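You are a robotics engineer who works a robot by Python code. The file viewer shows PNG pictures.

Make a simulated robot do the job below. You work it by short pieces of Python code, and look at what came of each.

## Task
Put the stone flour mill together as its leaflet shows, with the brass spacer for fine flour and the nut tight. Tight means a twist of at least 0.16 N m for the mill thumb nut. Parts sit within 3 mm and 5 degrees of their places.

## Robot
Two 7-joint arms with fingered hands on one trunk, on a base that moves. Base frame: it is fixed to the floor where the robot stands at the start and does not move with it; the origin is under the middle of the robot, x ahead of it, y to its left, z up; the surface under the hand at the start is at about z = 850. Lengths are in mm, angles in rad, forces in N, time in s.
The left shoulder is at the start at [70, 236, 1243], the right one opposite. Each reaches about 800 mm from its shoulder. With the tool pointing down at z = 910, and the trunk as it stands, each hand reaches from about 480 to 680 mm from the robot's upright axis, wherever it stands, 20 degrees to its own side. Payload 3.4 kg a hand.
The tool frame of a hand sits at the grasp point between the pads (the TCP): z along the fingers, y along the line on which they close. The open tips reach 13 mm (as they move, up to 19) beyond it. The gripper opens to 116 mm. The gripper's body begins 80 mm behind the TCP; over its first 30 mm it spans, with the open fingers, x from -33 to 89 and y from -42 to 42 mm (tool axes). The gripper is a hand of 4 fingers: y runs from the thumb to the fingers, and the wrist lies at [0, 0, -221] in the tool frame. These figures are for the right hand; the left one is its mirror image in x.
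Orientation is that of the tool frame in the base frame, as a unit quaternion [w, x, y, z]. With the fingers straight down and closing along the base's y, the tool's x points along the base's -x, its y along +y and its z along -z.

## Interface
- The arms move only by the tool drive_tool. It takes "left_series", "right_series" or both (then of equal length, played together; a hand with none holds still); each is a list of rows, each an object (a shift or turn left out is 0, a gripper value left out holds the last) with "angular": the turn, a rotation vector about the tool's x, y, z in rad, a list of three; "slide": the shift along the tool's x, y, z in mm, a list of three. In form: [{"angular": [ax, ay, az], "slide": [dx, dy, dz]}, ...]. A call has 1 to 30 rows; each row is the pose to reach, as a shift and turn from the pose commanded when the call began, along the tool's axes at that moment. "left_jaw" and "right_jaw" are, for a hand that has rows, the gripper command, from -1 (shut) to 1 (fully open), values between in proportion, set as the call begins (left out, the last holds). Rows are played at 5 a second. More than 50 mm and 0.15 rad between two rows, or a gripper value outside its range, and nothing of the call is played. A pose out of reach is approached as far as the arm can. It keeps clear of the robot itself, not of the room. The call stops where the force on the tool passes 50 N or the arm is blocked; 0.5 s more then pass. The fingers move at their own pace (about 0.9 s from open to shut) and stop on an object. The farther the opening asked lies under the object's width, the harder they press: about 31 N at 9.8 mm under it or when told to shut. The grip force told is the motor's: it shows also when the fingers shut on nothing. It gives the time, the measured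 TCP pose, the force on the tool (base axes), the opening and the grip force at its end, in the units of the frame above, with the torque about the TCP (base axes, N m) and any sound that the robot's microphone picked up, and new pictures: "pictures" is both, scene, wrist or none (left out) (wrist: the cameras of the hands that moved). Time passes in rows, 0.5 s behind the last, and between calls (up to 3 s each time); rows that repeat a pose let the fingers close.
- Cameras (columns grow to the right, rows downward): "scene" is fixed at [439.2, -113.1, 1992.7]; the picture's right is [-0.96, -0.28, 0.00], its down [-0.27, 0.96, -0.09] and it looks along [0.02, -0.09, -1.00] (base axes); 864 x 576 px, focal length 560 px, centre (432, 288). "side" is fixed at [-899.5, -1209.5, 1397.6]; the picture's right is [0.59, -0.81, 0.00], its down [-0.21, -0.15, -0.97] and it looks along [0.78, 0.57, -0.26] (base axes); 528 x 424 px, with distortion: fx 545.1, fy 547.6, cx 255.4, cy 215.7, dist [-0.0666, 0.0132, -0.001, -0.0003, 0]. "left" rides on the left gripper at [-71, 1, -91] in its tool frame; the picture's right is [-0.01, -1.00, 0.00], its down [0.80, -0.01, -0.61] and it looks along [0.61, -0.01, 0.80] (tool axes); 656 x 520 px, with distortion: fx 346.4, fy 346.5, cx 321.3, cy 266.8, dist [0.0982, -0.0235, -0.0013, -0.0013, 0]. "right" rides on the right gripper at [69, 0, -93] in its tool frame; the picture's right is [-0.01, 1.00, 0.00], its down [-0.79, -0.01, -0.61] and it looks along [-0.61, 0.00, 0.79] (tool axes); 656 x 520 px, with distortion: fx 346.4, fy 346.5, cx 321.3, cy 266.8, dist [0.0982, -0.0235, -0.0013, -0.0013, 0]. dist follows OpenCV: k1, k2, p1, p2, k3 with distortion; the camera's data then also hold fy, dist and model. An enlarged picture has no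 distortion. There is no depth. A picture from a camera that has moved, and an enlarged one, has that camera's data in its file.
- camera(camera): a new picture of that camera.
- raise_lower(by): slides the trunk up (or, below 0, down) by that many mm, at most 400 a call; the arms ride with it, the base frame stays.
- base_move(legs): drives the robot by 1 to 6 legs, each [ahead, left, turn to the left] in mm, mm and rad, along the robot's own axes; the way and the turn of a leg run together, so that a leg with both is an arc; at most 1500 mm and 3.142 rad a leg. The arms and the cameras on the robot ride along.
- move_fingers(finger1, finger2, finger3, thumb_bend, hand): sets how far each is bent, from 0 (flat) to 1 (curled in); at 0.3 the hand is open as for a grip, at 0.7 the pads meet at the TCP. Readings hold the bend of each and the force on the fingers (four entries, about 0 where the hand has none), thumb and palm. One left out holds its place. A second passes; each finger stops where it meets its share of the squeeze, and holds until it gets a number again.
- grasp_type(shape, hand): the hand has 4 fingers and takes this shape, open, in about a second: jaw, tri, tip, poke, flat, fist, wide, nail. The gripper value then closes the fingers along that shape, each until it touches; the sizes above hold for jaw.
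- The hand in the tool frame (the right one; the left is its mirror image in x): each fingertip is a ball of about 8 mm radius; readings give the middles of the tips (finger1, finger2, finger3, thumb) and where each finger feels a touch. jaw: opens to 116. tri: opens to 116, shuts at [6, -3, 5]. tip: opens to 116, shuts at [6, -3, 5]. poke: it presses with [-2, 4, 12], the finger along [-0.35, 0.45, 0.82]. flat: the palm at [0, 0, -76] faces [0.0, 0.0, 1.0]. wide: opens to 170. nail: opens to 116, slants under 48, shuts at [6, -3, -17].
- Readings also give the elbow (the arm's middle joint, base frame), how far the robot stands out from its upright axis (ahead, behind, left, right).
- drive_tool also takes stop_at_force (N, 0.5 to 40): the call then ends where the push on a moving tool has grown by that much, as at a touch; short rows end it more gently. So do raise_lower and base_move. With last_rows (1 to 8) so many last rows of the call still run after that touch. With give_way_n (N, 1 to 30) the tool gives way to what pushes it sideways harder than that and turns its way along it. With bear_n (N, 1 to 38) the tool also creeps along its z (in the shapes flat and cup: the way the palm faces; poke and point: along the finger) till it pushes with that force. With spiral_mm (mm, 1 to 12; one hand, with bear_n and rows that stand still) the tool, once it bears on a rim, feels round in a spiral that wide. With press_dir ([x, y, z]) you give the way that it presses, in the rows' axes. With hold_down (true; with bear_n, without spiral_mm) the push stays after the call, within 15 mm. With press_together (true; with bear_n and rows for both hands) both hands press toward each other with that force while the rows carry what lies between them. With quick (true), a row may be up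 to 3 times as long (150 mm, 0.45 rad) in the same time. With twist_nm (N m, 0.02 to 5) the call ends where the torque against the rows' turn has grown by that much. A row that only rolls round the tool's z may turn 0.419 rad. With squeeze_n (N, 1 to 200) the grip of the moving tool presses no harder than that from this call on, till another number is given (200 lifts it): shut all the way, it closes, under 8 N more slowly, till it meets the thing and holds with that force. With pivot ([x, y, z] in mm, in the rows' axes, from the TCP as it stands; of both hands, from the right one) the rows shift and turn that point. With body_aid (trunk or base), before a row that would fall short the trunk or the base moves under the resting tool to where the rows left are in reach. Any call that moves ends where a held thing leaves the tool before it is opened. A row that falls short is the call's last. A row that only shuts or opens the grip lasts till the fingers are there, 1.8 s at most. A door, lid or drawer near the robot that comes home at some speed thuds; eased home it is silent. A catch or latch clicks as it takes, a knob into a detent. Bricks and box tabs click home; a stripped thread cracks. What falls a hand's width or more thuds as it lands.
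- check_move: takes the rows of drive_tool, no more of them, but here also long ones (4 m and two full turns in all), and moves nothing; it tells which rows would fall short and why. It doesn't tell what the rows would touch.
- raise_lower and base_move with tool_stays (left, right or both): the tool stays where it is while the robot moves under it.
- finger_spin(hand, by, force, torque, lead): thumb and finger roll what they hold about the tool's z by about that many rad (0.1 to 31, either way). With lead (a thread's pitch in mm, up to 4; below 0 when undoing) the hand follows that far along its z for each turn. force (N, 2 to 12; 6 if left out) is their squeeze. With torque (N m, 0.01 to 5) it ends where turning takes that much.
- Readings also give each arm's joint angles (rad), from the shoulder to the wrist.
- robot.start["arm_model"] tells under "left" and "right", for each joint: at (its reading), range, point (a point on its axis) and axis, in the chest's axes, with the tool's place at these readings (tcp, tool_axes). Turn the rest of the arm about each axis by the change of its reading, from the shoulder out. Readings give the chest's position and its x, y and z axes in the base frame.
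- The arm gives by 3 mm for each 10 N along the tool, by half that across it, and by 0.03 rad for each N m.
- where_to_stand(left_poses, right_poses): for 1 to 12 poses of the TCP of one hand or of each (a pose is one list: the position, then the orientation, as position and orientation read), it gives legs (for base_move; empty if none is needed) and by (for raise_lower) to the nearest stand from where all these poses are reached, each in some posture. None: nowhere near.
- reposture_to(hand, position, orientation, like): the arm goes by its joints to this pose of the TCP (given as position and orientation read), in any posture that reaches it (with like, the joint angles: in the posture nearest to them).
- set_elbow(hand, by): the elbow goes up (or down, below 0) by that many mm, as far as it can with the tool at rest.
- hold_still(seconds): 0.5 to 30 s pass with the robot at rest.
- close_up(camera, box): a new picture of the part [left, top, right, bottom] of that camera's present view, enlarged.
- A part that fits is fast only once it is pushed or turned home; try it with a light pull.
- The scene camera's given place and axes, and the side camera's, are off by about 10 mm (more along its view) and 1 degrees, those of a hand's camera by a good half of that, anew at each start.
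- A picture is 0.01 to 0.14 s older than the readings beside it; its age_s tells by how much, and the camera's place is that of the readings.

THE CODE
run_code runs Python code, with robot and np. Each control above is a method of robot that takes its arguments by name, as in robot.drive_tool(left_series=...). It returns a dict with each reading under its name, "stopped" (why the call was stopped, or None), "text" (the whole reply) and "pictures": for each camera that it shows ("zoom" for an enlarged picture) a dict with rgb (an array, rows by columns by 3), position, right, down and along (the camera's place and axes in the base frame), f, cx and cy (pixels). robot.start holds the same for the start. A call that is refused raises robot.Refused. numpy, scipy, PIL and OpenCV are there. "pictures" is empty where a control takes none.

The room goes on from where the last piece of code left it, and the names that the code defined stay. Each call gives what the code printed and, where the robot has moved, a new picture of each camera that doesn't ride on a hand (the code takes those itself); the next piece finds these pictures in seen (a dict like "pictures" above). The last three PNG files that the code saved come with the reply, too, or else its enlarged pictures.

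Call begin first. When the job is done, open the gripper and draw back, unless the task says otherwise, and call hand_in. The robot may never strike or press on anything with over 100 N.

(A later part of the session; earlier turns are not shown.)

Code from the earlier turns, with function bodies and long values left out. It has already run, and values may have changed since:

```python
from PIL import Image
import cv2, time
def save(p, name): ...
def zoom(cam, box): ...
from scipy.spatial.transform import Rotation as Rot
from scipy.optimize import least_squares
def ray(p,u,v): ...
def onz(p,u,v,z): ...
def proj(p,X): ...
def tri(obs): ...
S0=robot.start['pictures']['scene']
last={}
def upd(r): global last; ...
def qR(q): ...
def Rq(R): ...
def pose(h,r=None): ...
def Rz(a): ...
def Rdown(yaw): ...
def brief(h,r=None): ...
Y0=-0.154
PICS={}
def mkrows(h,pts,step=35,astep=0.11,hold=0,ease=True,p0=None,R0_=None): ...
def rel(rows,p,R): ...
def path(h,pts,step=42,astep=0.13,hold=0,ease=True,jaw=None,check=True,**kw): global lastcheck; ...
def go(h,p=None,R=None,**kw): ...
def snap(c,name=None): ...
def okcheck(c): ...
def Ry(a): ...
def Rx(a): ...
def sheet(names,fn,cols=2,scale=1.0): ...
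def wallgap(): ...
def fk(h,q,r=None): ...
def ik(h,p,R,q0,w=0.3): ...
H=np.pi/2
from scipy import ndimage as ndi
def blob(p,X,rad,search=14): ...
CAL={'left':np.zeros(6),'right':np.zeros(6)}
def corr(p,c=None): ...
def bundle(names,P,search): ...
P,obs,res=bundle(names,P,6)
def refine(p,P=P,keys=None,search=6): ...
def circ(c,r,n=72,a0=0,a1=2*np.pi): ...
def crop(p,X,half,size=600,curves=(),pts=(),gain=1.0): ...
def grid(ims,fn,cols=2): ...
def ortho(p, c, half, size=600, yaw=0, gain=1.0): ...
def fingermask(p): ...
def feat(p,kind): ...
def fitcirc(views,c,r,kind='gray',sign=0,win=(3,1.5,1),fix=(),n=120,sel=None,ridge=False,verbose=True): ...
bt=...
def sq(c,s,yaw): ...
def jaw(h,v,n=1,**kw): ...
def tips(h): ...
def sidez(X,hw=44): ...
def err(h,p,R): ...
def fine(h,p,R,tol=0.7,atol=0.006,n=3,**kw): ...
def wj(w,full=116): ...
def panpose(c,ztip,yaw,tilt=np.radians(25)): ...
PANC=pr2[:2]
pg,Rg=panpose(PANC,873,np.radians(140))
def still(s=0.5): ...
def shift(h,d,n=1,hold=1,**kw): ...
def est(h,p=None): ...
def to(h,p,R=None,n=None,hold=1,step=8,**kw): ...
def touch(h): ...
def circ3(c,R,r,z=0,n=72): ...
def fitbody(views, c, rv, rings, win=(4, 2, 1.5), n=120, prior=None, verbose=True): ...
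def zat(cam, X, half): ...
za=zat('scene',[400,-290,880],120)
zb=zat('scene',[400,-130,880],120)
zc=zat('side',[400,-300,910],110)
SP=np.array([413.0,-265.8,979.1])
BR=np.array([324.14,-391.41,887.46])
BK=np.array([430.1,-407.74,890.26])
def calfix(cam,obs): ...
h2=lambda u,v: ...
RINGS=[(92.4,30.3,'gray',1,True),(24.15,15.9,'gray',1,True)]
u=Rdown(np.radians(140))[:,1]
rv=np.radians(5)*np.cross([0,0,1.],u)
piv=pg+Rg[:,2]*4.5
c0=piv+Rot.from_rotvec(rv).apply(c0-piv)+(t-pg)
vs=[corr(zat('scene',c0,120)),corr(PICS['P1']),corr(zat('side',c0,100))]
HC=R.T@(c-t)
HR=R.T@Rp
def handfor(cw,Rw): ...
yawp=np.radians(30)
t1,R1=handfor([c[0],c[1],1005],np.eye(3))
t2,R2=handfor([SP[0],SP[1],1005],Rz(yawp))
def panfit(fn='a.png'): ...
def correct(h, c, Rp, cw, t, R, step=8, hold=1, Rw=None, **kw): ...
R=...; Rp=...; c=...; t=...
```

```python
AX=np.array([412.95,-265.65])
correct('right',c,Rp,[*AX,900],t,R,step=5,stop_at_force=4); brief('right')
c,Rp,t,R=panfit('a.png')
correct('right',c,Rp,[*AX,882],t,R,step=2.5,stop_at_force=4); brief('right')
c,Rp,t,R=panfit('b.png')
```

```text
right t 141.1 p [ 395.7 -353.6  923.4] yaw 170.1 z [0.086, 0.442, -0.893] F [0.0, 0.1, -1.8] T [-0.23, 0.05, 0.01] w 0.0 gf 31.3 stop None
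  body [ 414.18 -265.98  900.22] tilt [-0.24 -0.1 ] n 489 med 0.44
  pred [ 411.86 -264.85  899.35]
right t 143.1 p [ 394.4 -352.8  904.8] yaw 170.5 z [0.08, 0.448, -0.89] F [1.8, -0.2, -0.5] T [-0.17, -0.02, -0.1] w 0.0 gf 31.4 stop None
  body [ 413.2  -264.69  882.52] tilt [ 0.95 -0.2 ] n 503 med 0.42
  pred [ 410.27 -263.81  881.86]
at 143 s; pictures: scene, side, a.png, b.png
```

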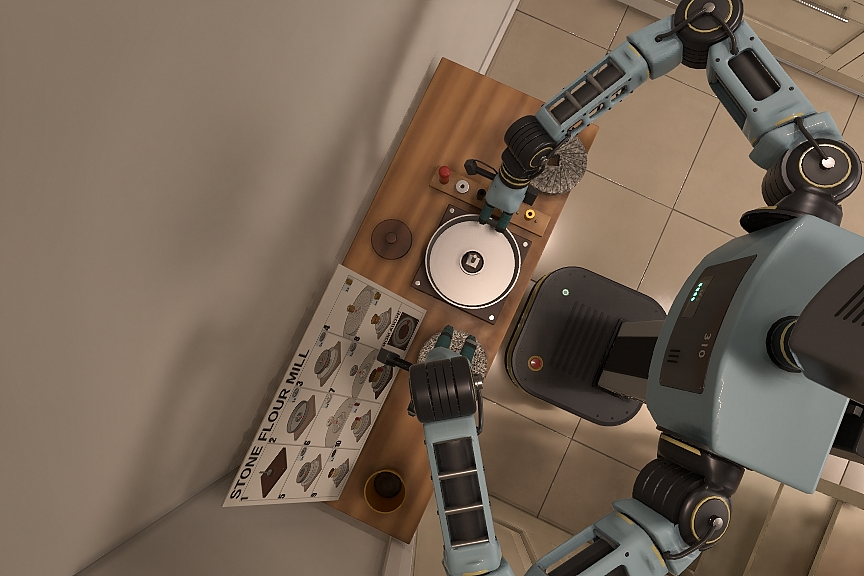

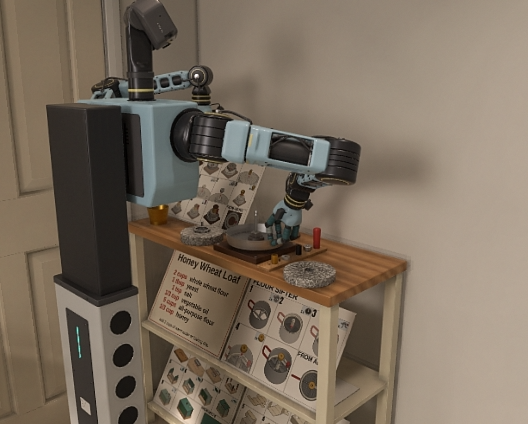

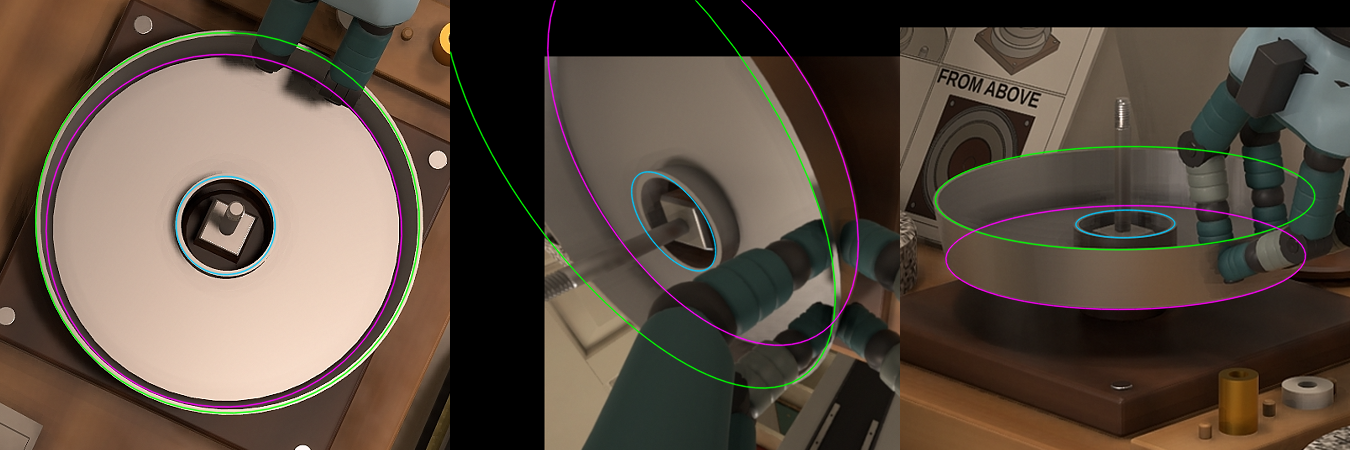

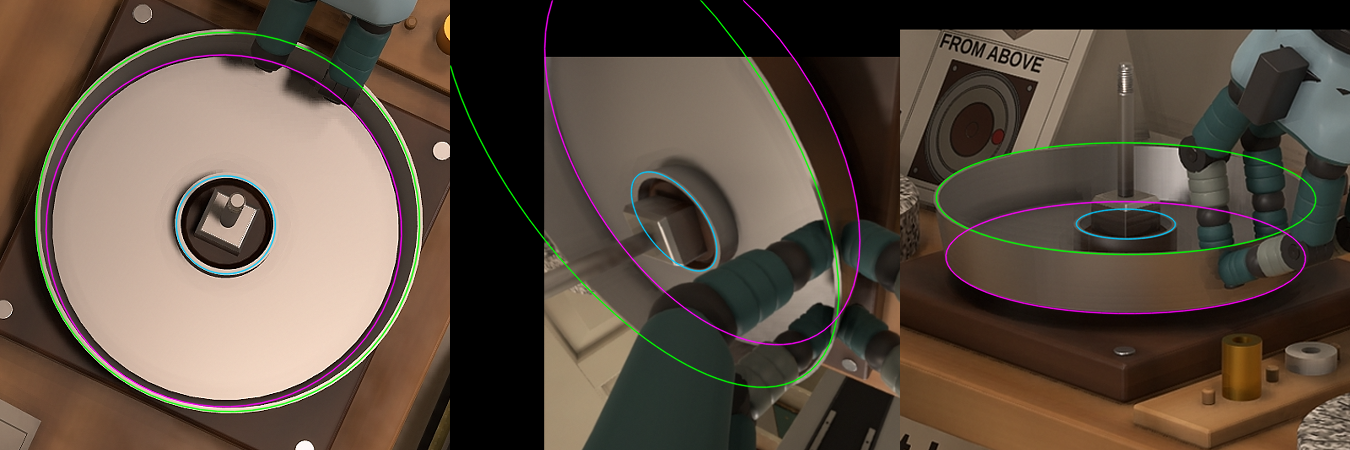

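```python
shift('right',[0.6,-0.3,0],n=1); brief('right')
shift('right',[0,0,-12],n=8,stop_at_force=4); brief('right')
c,Rp,t,R=panfit('a.png')
```

```text
right t 143.6 p [ 394.7 -352.8  904.5] yaw 170.5 z [0.08, 0.448, -0.89] F [0.7, -0.1, -1.5] T [-0.16, -0.01, -0.03] w 0.0 gf 30.8 stop None
right t 145.8 p [ 395.  -354.7  895.3] yaw 170.5 z [0.08, 0.448, -0.89] F [0.3, 1.7, -0.7] T [-0.18, 0.0, -0.05] w 0.0 gf 31.1 stop stopped in row 8 (right hand): the force on the tool changed by as much as was asked; the commanded pose now lies on the row's line, as far along as the tool got
  body [ 413.55 -265.29  871.87] tilt [1.44 0.52] n 443 med 0.42
  pred [ 411.39 -265.31  871.6 ]
at 146 s; pictures: scene, side, a.png
```

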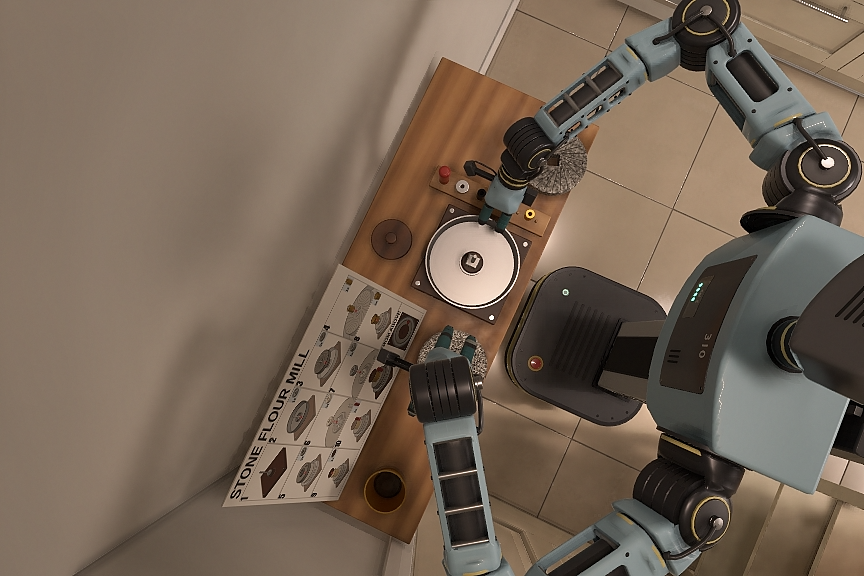

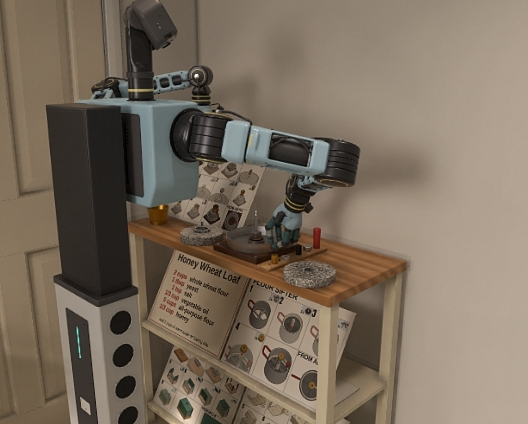

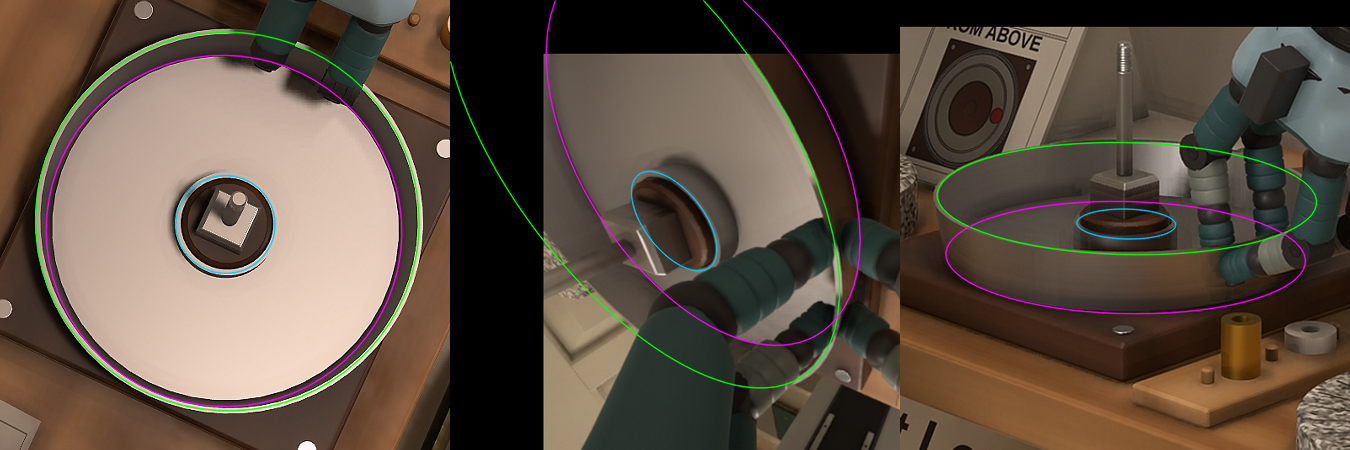

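```python
jaw('right',wj(16),3); brief('right'); touch('right')
shift('right',[0,0,40],n=6,stop_at_force=5); brief('right')
t,R=pose('right'); go('right',t+[0,-20,90],R,step=30)
go('right',[330,-510,1020],Rdown(Y0+2*H)@Ry(0.3),jaw=1,hold=2); pA=refine(snap('right','B1'),keys=['sNR','wash','nut'])
vs=[corr(zat('scene',[*AX,880],120)),corr(zat('side',[*AX,880],100))]
c,Rp=fitbody(vs,[*AX,872],[0,0],RINGS,win=(3,2,2))
grid([crop(v,c+[0,0,15],110,size=450,curves=[circ3(c,Rp,92.4,30.3),circ3(c,Rp,24.15,15.9)]) for v in vs]+[crop(pA,bt[:3],90,size=450,curves=[circ(bt,bt[3]),sq(bt,24.2,np.radians(9.3))])],'a.png',3)
```

```text
right t 147.2 p [ 394.8 -354.9  895.6] yaw 170.4 z [0.077, 0.452, -0.889] F [-0.2, 0.5, 0.4] T [0.0, 0.02, 0.0] w 16.8 gf 0.0 stop None
   ff [0.0, 0.1, 0.1, 0.1, 0.1, 0.0] tips [[18.7, 15.2, 5.1], [-18.8, 17.0, 4.5], [-19.1, -16.9, 4.6], [18.1, -16.9, 4.8]]
right t 149.4 p [ 394.5 -353.1  935. ] yaw 170.4 z [0.077, 0.452, -0.889] F [-0.6, 0.3, -0.4] T [0.0, -0.04, 0.0] w 16.8 gf 0.0 stop None
  body [ 413.57 -265.09  871.76] tilt [0.11 0.1 ] n 409 med 0.42
at 153 s; pictures: scene, side, a.png
```

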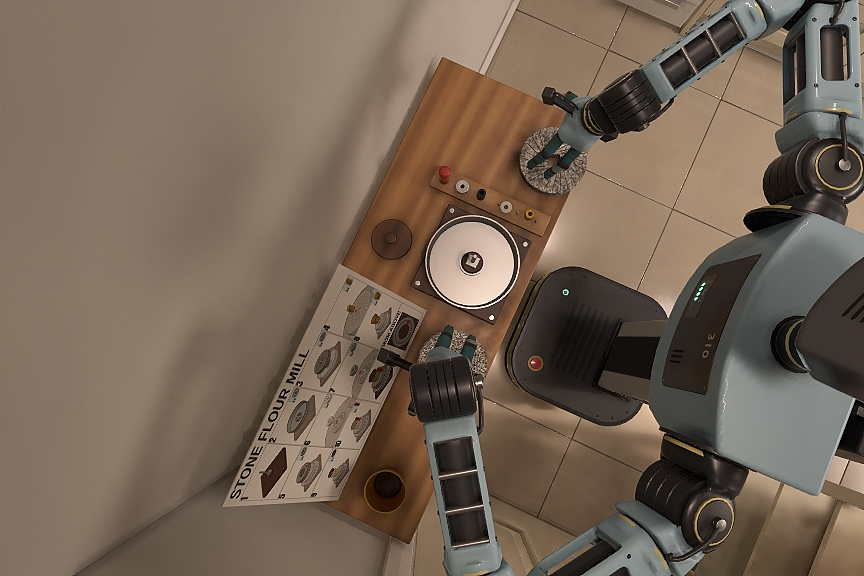

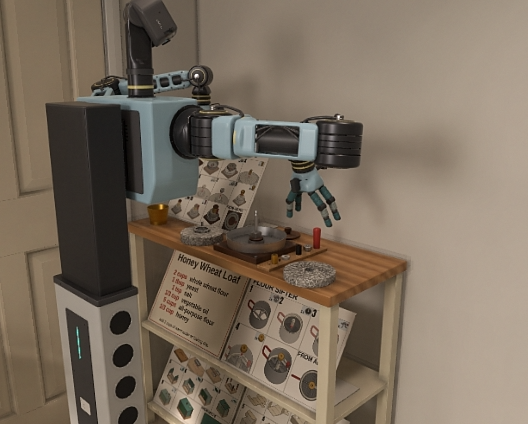

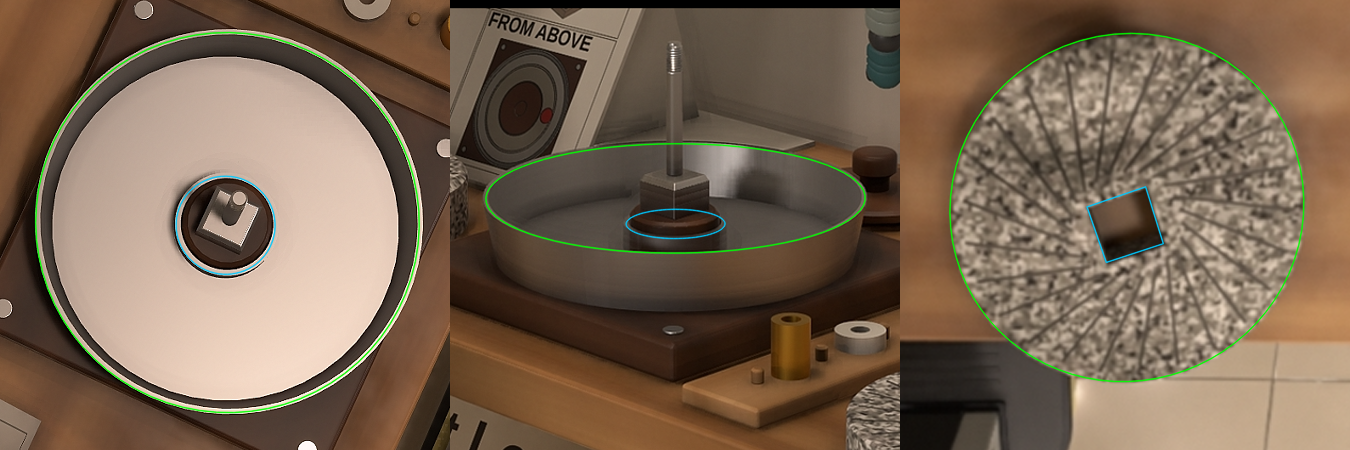

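```python
Rb=Rdown(np.radians(150)); BC=bt[:2].copy()
go('right',[*BC,970],Rb); upd(robot.grasp_type(shape='wide',hand='right'))
go('right',[*BC,900],Rb,step=20,hold=1); to('right',[*BC,900],Rb); brief('right'); print(last['right_joint angles'],last['right_fingertips'])
p=corr(snap('right','B2')); print(est('right',PICS['B2'])[0])
Image.fromarray(crop(p,bt[:3],90,size=700,curves=[circ(bt,bt[3]),sq(bt,24.2,np.radians(9.3))])).save('a.png')
save(zat('side',[*BC,900],110),'b.png')
```

```text
right t 157.7 p [ 304.8 -515.8  899.9] yaw 149.7 z [0.001, -0.002, -1.0] F [0.3, -0.5, 0.1] T [-0.01, 0.0, 0.0] w 168.0 gf 0.2 stop None
[1.325, 1.197, -1.756, 2.107, -1.874, 1.269, -0.23] [[18.9, 93.9, -14.3], [-19.4, 94.2, -13.9], [-18.9, -92.7, -11.1], [17.2, -91.9, -12.7]]
[ 304.24 -516.93  899.81]
at 158 s; pictures: scene, side, a.png, b.png
```

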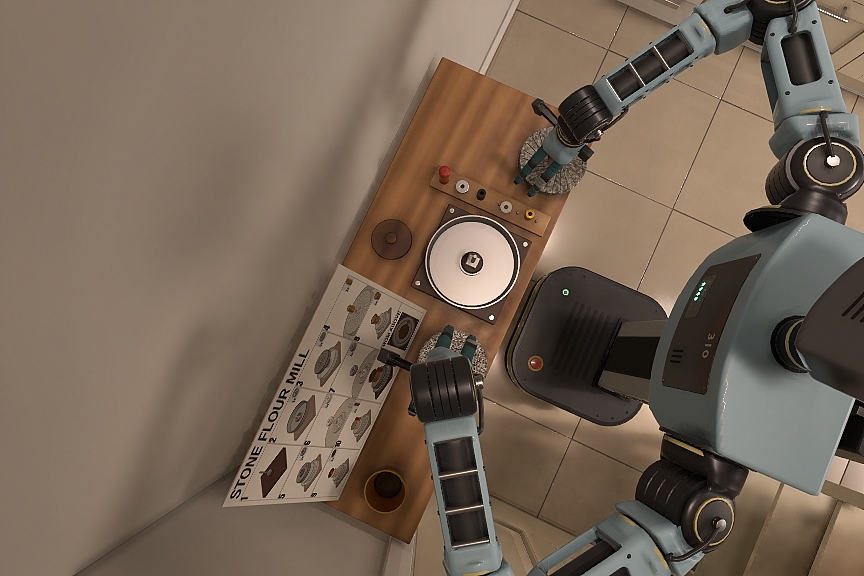

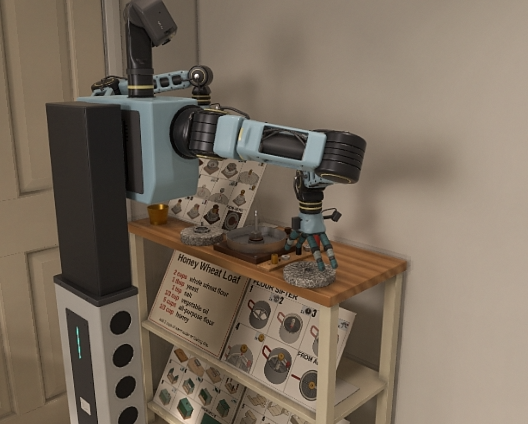

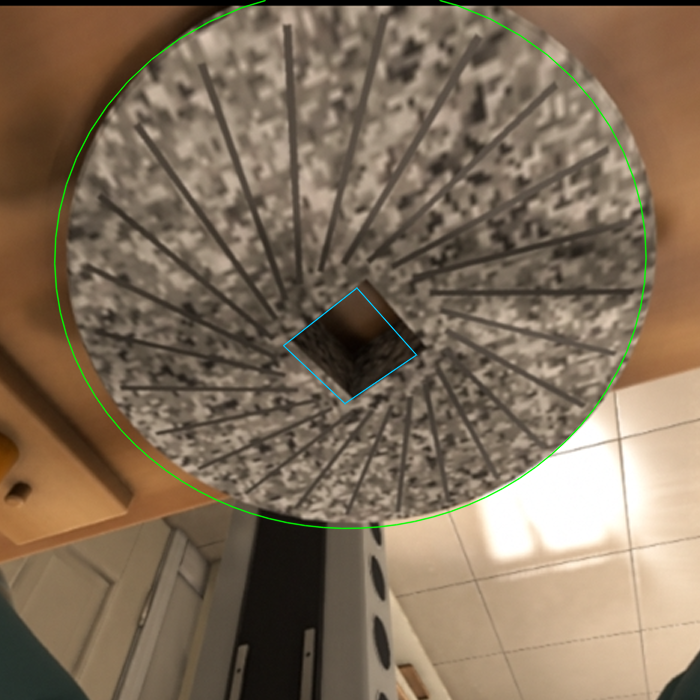

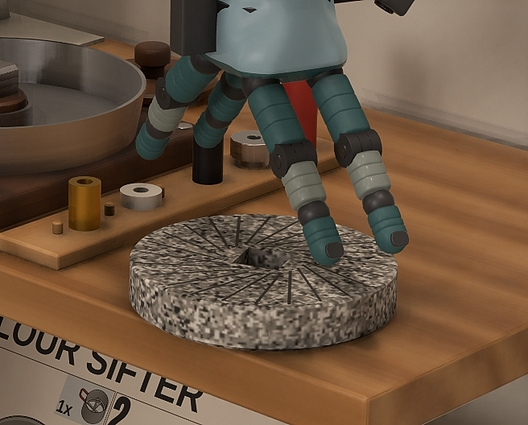

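```python
def sqfit(p,c,s,yaw,win=(3,1.5,1),free=(0,1,3,4),verbose=True):
    # dark square hole in a bright top at height c[2]; x = cx,cy,z,side,yaw
    x=np.array([c[0],c[1],c[2],s,yaw],float); F=cv2.GaussianBlur(p['rgb'][...,2].astype(np.float32),(0,0),0.8)
    for w in win:
        data=[]
        for k in range(4):
            a=x[4]+k*H; nrm=np.array([np.cos(a),np.sin(a),0]); tg=np.array([-np.sin(a),np.cos(a),0])
            for l in np.linspace(-0.4,0.4,17)*x[3]:
                t=np.linspace(-w,w,41); X=x[:3]+nrm*x[3]/2+tg*l+t[:,None]*nrm; uv=proj(p,X)
                V=ndi.map_coordinates(F,[uv[:,1],uv[:,0]],order=3,mode='nearest'); j=np.gradient(np.sqrt(np.abs(V))).argmax()
                if 0<j<40: data.append((k,X[j]))
        def f(y):
            xx=x.copy(); xx[list(free)]=y
            return np.array([(X[0]-xx[0])*np.cos(xx[4]+k*H)+(X[1]-xx[1])*np.sin(xx[4]+k*H)-xx[3]/2 for k,X in data])
        s_=least_squares(f,x[list(free)],loss='cauchy',f_scale=0.3); x[list(free)]=s_.x
    if verbose: print('  square',x[:4],'yaw %.2f'%np.degrees(x[4]),'med %.2f'%np.median(np.abs(s_.fun)))
    return x
for n in('B1','B2','R15','R16','R8'): sqfit(corr(PICS[n]),bt,24.2,np.radians(9.3))
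for i in range(3):
    shift('right',[0,0,-3]); q=snap('right'); print(est('right',q)[0]); sqfit(corr(q),bt,24.2,np.radians(9.3))
z=corr(zat('scene',bt[:3],100)); Image.fromarray(crop(z,bt[:3],90,curves=[circ(bt,bt[3])])).save('a.png')
z=corr(zat('side',bt[:3],100)); Image.fromarray(crop(z,bt[:3],90,curves=[circ(bt,bt[3]),sq(bt,24.2,np.radians(9.3))])).save('b.png')
```

```text
square [ 302.67 -517.31  875.21   24.35] yaw 9.69 med 0.10
  square [ 304.67 -519.19  875.21   24.57] yaw 9.79 med 0.06
  square [ 304.2  -515.81  875.21   23.76] yaw 9.57 med 0.10
  square [ 302.75 -516.77  875.21   24.15] yaw 9.74 med 0.10
  square [ 304.34 -515.7   875.21   24.21] yaw 9.54 med 0.12
[ 302.9  -515.73  898.84]
  square [ 302.38 -516.82  875.21   25.03] yaw 9.72 med 0.06
[ 303.66 -515.39  894.8 ]
  square [ 305.24 -517.55  875.21   24.61] yaw 9.74 med 0.06
[ 303.41 -515.8   890.58]
  square [ 305.31 -517.32  875.21   24.56] yaw 9.73 med 0.06
at 159 s; pictures: scene, side, a.png, b.png
```

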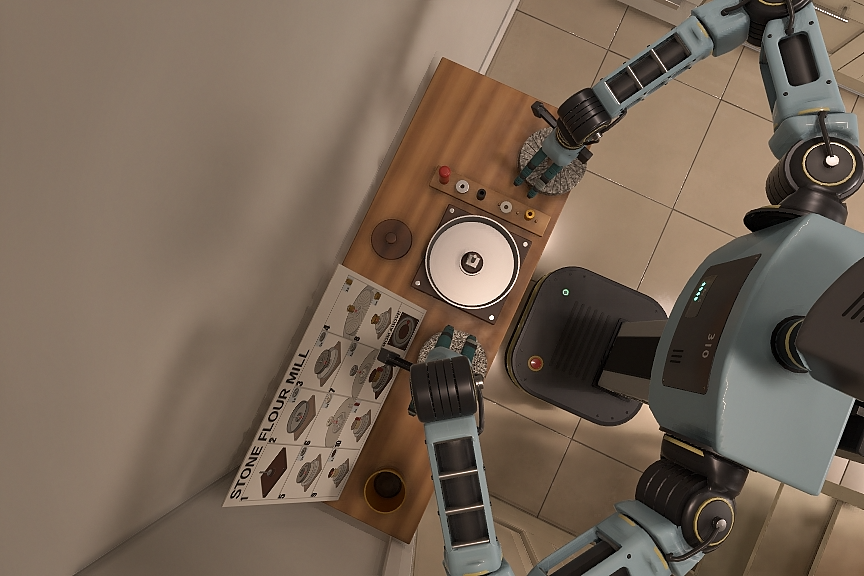

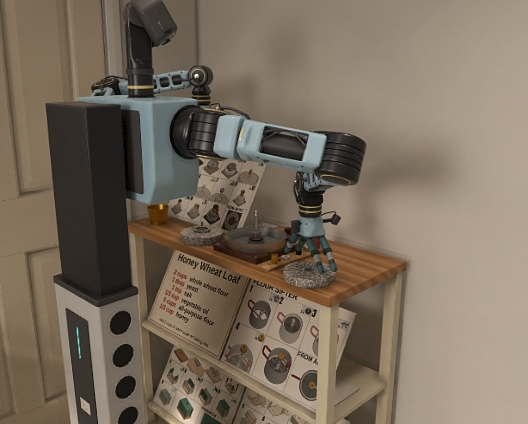

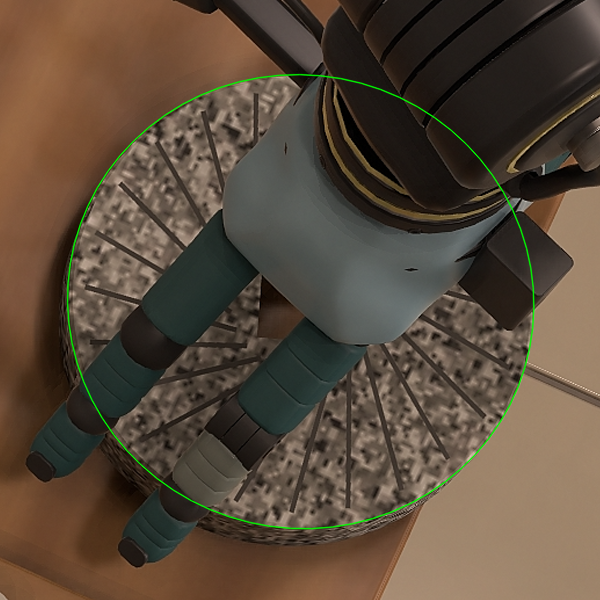

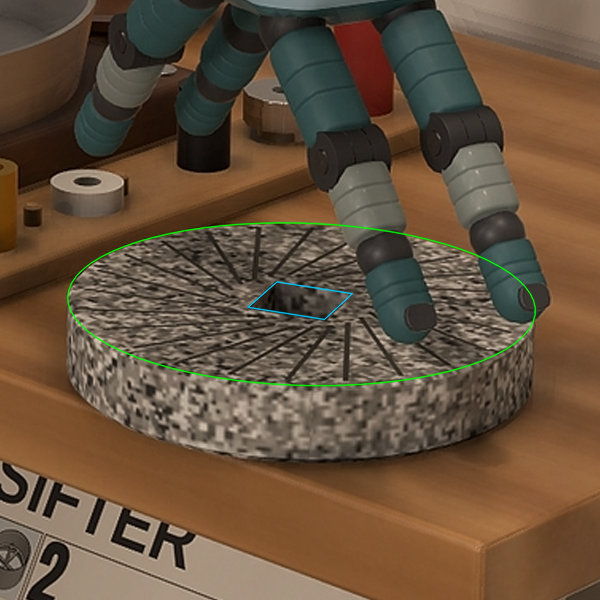

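```python
def toolcam(p):
    m,mR=globals()['MNT_'+p['hand']]; q=dict(p); q['position']=m.copy(); q['right'],q['down'],q['along']=mR.T
    return corr(q)
def place(pt,t,R):
    q=dict(pt); q['position']=t+R@pt['position']
    for k in('right','down','along'): q[k]=R@pt[k]
    return q
to('right',[304.1,-516.7,866.5],Rb,step=4,stop_at_force=5); brief('right')
jaw('right',0.72,2); brief('right'); touch('right')
jaw('right',0.2,4); brief('right'); touch('right')
save(zat('side',[*BC,890],100),'a.png')
shift('right',[0,0,12],n=6,hold=4); brief('right'); touch('right')
save(zat('side',[*BC,890],100),'b.png')
```

```text
right t 161.2 p [ 305.2 -517.2  868.1] yaw 150.3 z [-0.005, 0.003, -1.0] F [0.2, -0.4, 0.1] T [-0.01, 0.01, 0.0] w 168.0 gf 0.0 stop None
right t 162.6 p [ 305.3 -517.3  868.2] yaw 150.2 z [-0.003, 0.003, -1.0] F [-0.4, -0.4, 0.6] T [-0.01, 0.02, 0.02] w 146.0 gf 0.0 stop None
   ff [0.0, 0.0, 0.1, 0.0, 0.0, 0.0] tips [[18.4, 80.8, -4.8], [-19.4, 80.2, -5.7], [-18.5, -79.5, -5.3], [18.4, -81.3, -5.2]]
right t 164.0 p [ 305.6 -515.   870.3] yaw 150.5 z [-0.005, 0.005, -1.0] F [-0.1, 1.4, 5.1] T [-0.01, 0.02, 0.1] w 134.4 gf 30.9 stop None
   ff [30.4, 29.8, 28.3, 0.0, 31.5, 0.1] tips [[18.6, 75.0, -1.0], [-19.1, 73.8, -1.2], [-19.2, -71.3, 0.9], [19.7, -72.4, 0.8]]
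    right_touch [[16.8, 68.9, -5.6], [-18.2, 68.4, -4.4], [-17.3, -66.1, -4.3], [17.4, -65.7, -3.8]]
right t 167.4 p [ 305.1 -516.9  878.4] yaw 150.3 z [-0.005, 0.005, -1.0] F [0.0, 0.1, -8.8] T [0.02, 0.01, 0.02] w 134.4 gf 30.6 stop None
   ff [29.4, 29.8, 27.9, 0.0, 32.3, 0.1] tips [[18.6, 74.3, -0.9], [-19.9, 74.1, 0.2], [-19.2, -71.3, 0.9], [19.7, -72.4, 0.8]]
    right_touch [[16.9, 68.9, -4.0], [-18.0, 68.5, -4.2], [-17.0, -66.1, -3.5], [18.1, -65.4, -4.2]]
at 167 s; pictures: scene, side, a.png, b.png
```

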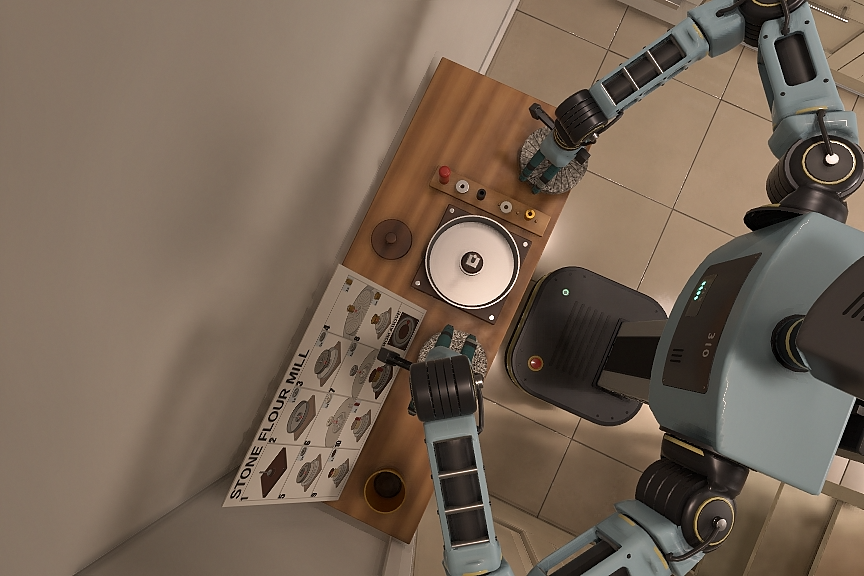

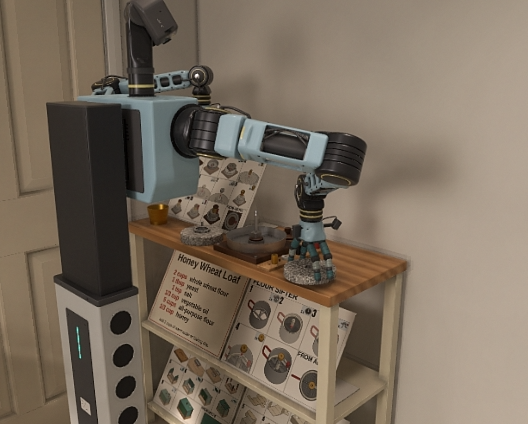

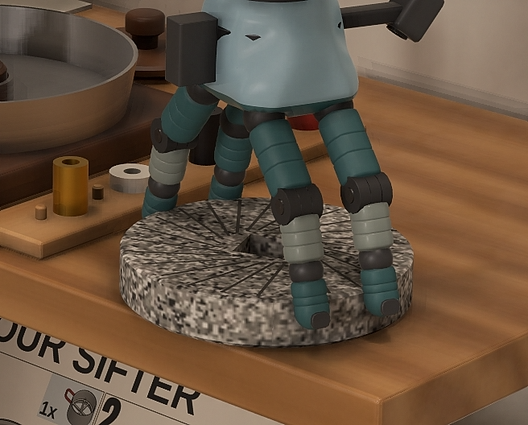

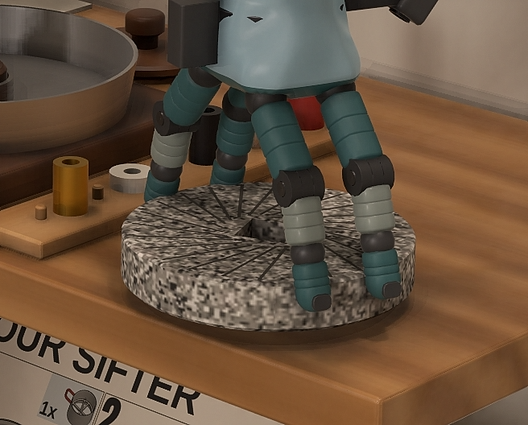

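```python
FL=np.diag([-1.,1,-1])   # tool frame -> z-up frame at yaw 0
def upcam(p): return place(toolcam(p),np.zeros(3),FL)
def bedinhand(q):
    p=upcam(q); x=sqfit(p,[0,0,5.5],24.3,np.radians(9.7-150.3+180),win=(4,2,1),verbose=False)
    # rescale height so that the side is 24.3
    o=p['position']; k=24.3/x[3]; c=o+(x[:3]-o)*k
    x=sqfit(p,c,24.3,x[4],win=(1.5,1)); return x,p
q=snap('right'); x1,p=bedinhand(q)
still(5); q=snap('right'); x2,p=bedinhand(q); brief('right'); touch('right')
xr=fitcirc([p],x2[:3],69.8,'chroma',-1,win=(3,2),fix=(3,))
Image.fromarray(crop(p,x2[:3],90,size=700,curves=[circ(x2,69.8),sq(x2,24.3,x2[4])])).save('a.png')
```

```text
square [-1.71  1.35  5.61 24.3 ] yaw 39.13 med 0.06
  square [-1.84  0.94  5.99 24.3 ] yaw 39.19 med 0.05
right t 172.4 p [ 305.1 -516.9  878.3] yaw 150.3 z [-0.005, 0.005, -1.0] F [0.1, -1.4, -9.4] T [0.03, 0.01, -0.02] w 135.2 gf 31.3 stop None
   ff [29.3, 29.4, 26.1, 0.0, 34.1, 0.1] tips [[19.5, 73.5, -0.5], [-19.9, 74.1, 0.2], [-19.2, -71.3, 0.9], [18.2, -72.8, 0.4]]
    right_touch [[16.1, 67.6, -4.5], [-17.8, 67.6, -4.4], [-16.8, -65.6, -4.4], [16.9, -65.8, -4.1]]
  circle [-0.44  0.96  3.81 69.8 ] n 79 med 0.21
at 172 s; pictures: scene, side, a.png
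```

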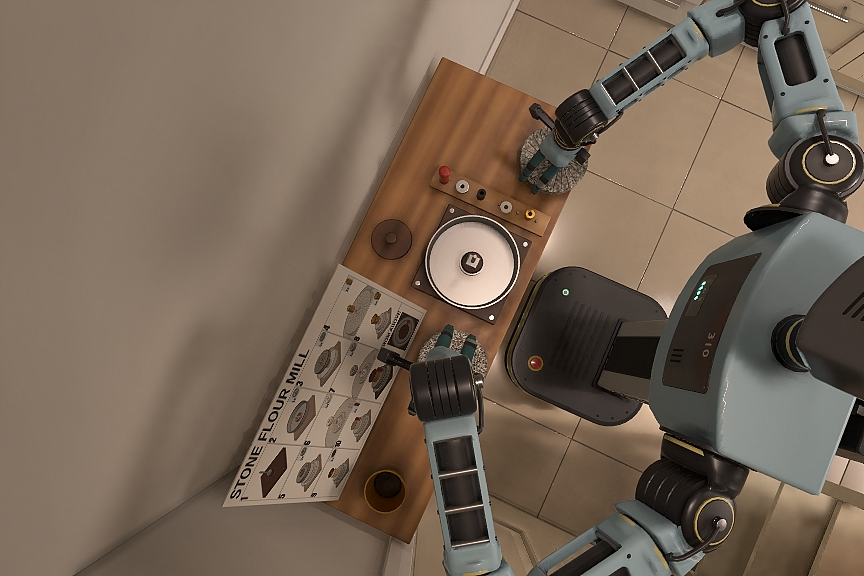

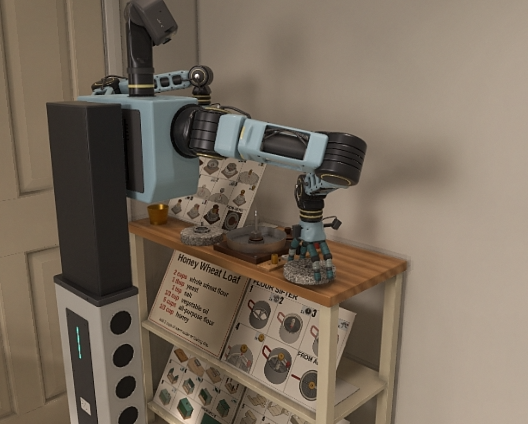

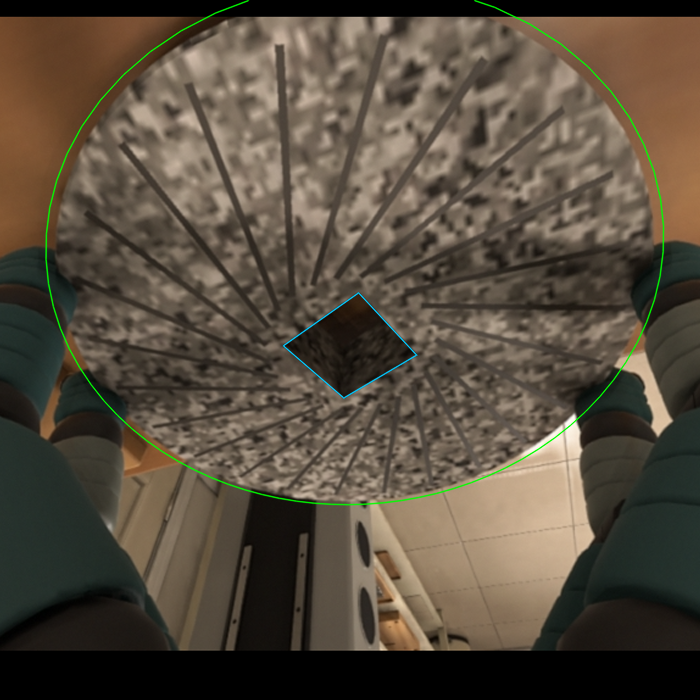

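```python
HB=np.array([-0.5,0.96,4.0]); yawB=np.radians(130.75)
def handat(cw,yaw,Hc): return np.array(cw)-Rz(yaw)@Hc
t,R=pose('right')
go('right',[t[0],t[1],1020],Rb,step=20); brief('right')
go('right',handat([*AX,1024],yawB,HB),Rdown(yawB),step=24,hold=2); brief('right'); touch('right')
q=snap('right'); x,p=bedinhand(q); print(est('right',q)[0],handat([*AX,1024],yawB,HB))
save(zat('side',[*AX,990],100),'a.png')
```

```text
right t 175.2 p [ 304.1 -517.6 1021.2] yaw 149.9 z [-0.001, -0.002, -1.0] F [-0.8, 0.2, -8.5] T [-0.01, 0.01, -0.03] w 135.3 gf 31.4 stop None
right t 180.5 p [ 413.2 -265.  1018.3] yaw 131.0 z [0.008, 0.003, -1.0] F [0.5, -0.3, -9.0] T [-0.01, 0.04, -0.01] w 134.6 gf 31.4 stop None
   ff [27.7, 27.7, 23.0, 0.0, 32.7, 0.1] tips [[19.0, 73.0, -0.9], [-18.6, 72.8, -0.1], [-19.2, -71.3, 0.9], [17.9, -72.2, 1.0]]
    right_touch [[17.5, 67.9, 0.7], [-17.7, 68.7, 0.2], [-17.3, -66.0, -2.0], [16.3, -66.9, -2.4]]
  square [-1.73  0.58  3.17 24.31] yaw 39.49 med 0.13
[ 413.01 -265.04 1019.81] [ 413.35 -264.64 1020.  ]
at 180 s; pictures: scene, side, a.png
```

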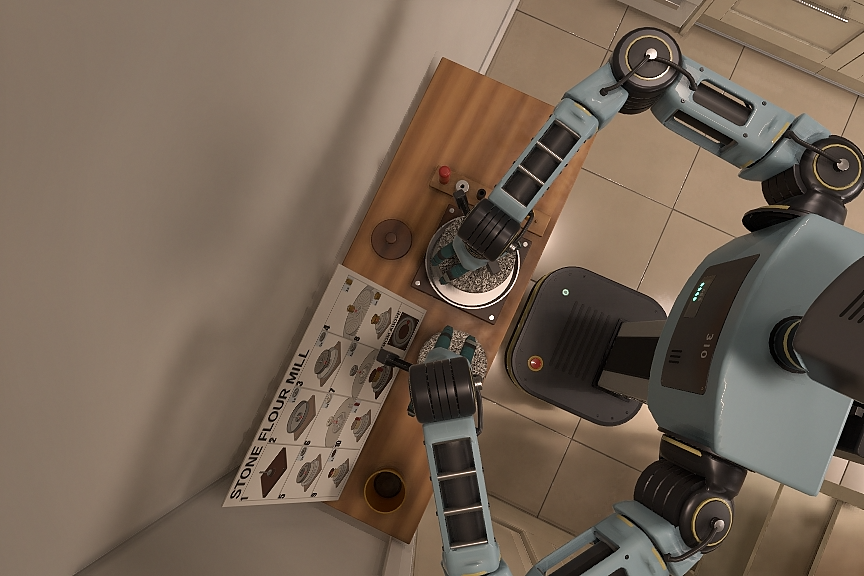

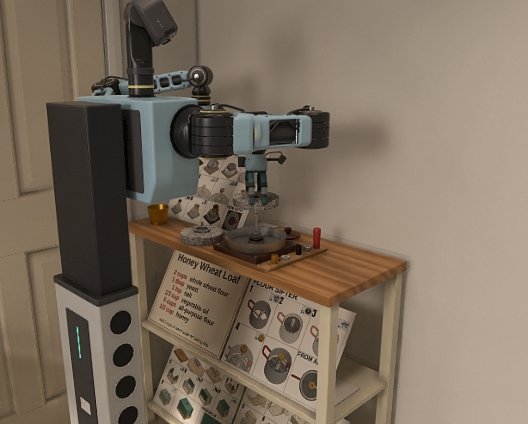

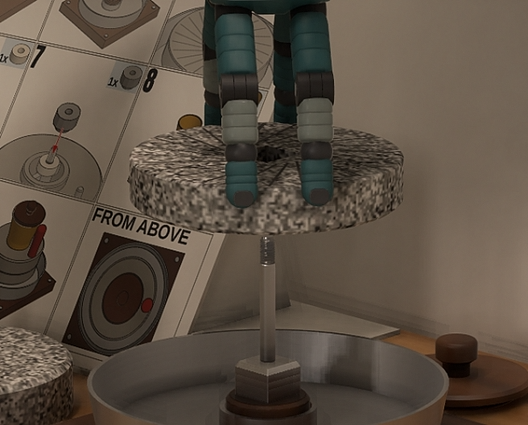

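```python
t,R=est('right')
p_,R_=pose('right')
r=go('right',p_+[0.3,0.3,-77],None,step=12,check=False); brief('right'); touch('right')
q=snap('right','B5'); x,p=bedinhand(q); print(est('right',q)[0])
xr=fitcirc([p],[-0.5,0.6,1],69.8,'chroma',-1,win=(3,2),fix=(3,))
Image.fromarray(crop(p,[0,0,5],50,size=700,curves=[sq(xr,24.9,x[4]),np.array([[xr[0],xr[1],-25],[xr[0],xr[1],40]])])).save('a.png')
z=corr(zat('side',[*AX,930],90)); Image.fromarray(crop(z,[*AX,930],90,size=800)).save('b.png')
```

```text
right t 183.1 p [ 413.6 -263.9  941.6] yaw 130.8 z [0.005, 0.002, -1.0] F [-0.2, -0.3, -8.8] T [0.0, 0.04, 0.0] w 134.5 gf 31.3 stop None
   ff [27.1, 27.2, 22.6, 0.0, 32.3, 0.1] tips [[19.0, 73.0, -0.9], [-18.6, 72.8, -0.1], [-19.2, -71.3, 0.9], [18.3, -71.2, 0.1]]
    right_touch [[16.1, 67.9, -0.1], [-17.8, 68.1, -0.2], [-16.6, -65.5, -1.0], [16.5, -66.2, -1.1]]
  square [-2.15  0.74  3.35 24.3 ] yaw 39.07 med 0.10
[ 412.97 -263.72  943.3 ]
  circle [-0.45  0.6   0.45 69.8 ] n 75 med 0.38
at 183 s; pictures: scene, side, a.png, b.png
```

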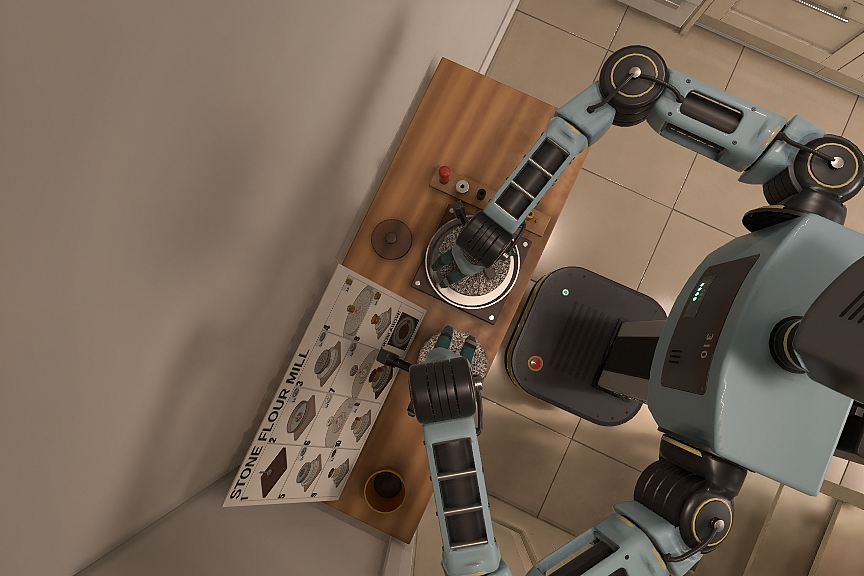

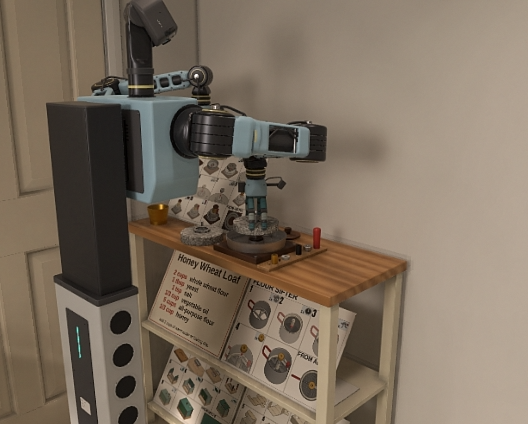

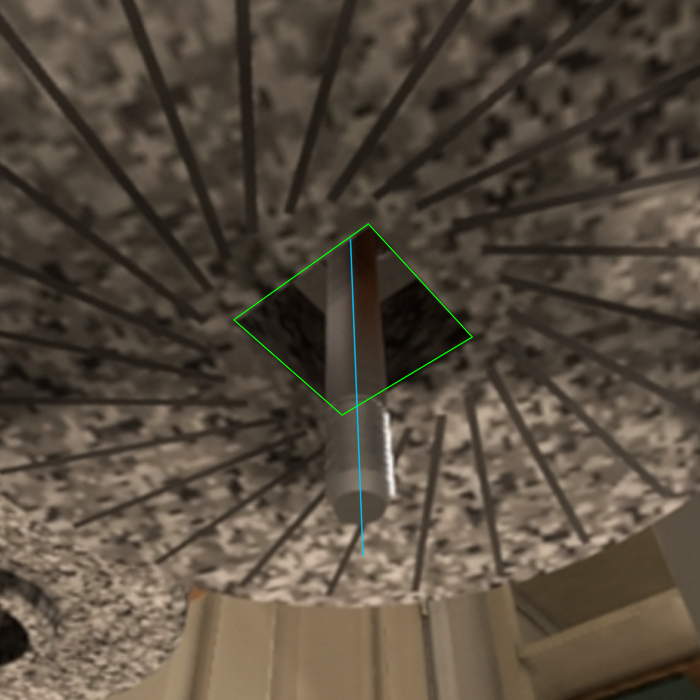

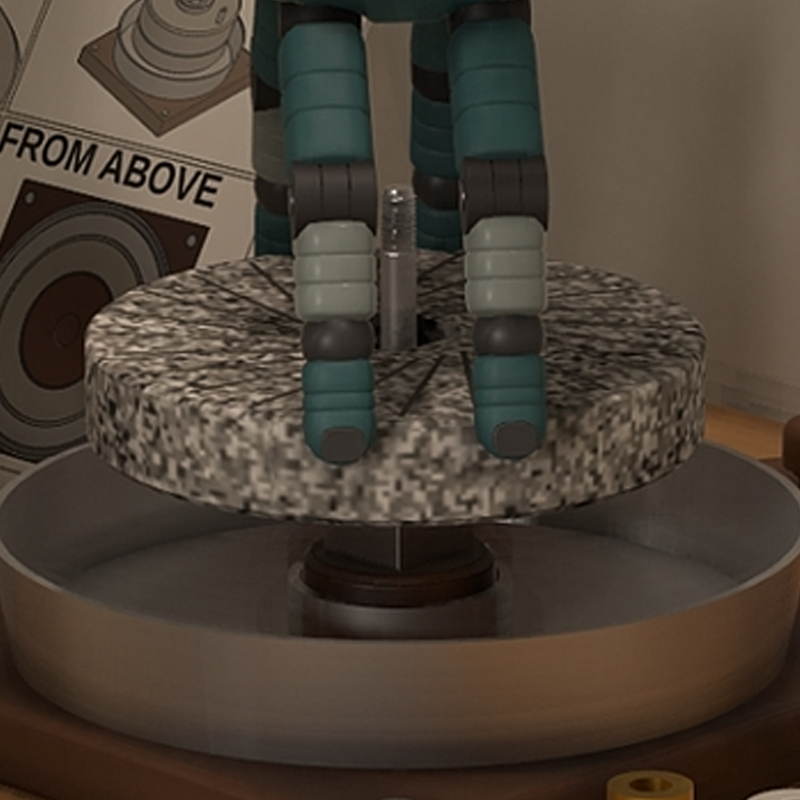

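```python
shift('right',[0.45,-0.55,-3],n=1,hold=0); brief('right')
shift('right',[0,0,-27],n=12,hold=0,stop_at_force=6); brief('right'); touch('right')
z=corr(zat('side',[*AX,930],90)); Image.fromarray(crop(z,[*AX,920],90,size=800,curves=[circ([*AX,917],69.8),circ([*AX,894],69.8)])).save('b.png')
q=snap('right','B6'); save(q,'a.png')
```

```text
right t 183.9 p [ 412.5 -264.2  940.8] yaw 130.8 z [0.005, 0.002, -1.0] F [0.4, 0.1, -9.0] T [0.02, -0.01, 0.01] w 134.5 gf 31.0 stop None
right t 187.1 p [ 413.1 -264.8  915.8] yaw 130.7 z [0.004, -0.002, -1.0] F [0.3, -1.3, -7.4] T [-0.05, 0.07, -0.03] w 135.3 gf 30.6 stop stopped in row 12 (right hand): the force on the tool changed by as much as was asked; the commanded pose now lies on the row's line, as far along as the tool got
   ff [29.1, 29.6, 23.2, 0.0, 35.3, 0.0] tips [[19.0, 73.0, -0.9], [-18.6, 72.8, -0.1], [-19.3, -70.5, 1.5], [18.3, -71.2, 0.1]]
    right_touch [[16.7, 68.1, 0.7], [-17.7, 67.9, 1.2], [-17.7, -66.3, -1.1], [16.6, -66.6, -1.4]]
at 187 s; pictures: scene, side, b.png, a.png
```

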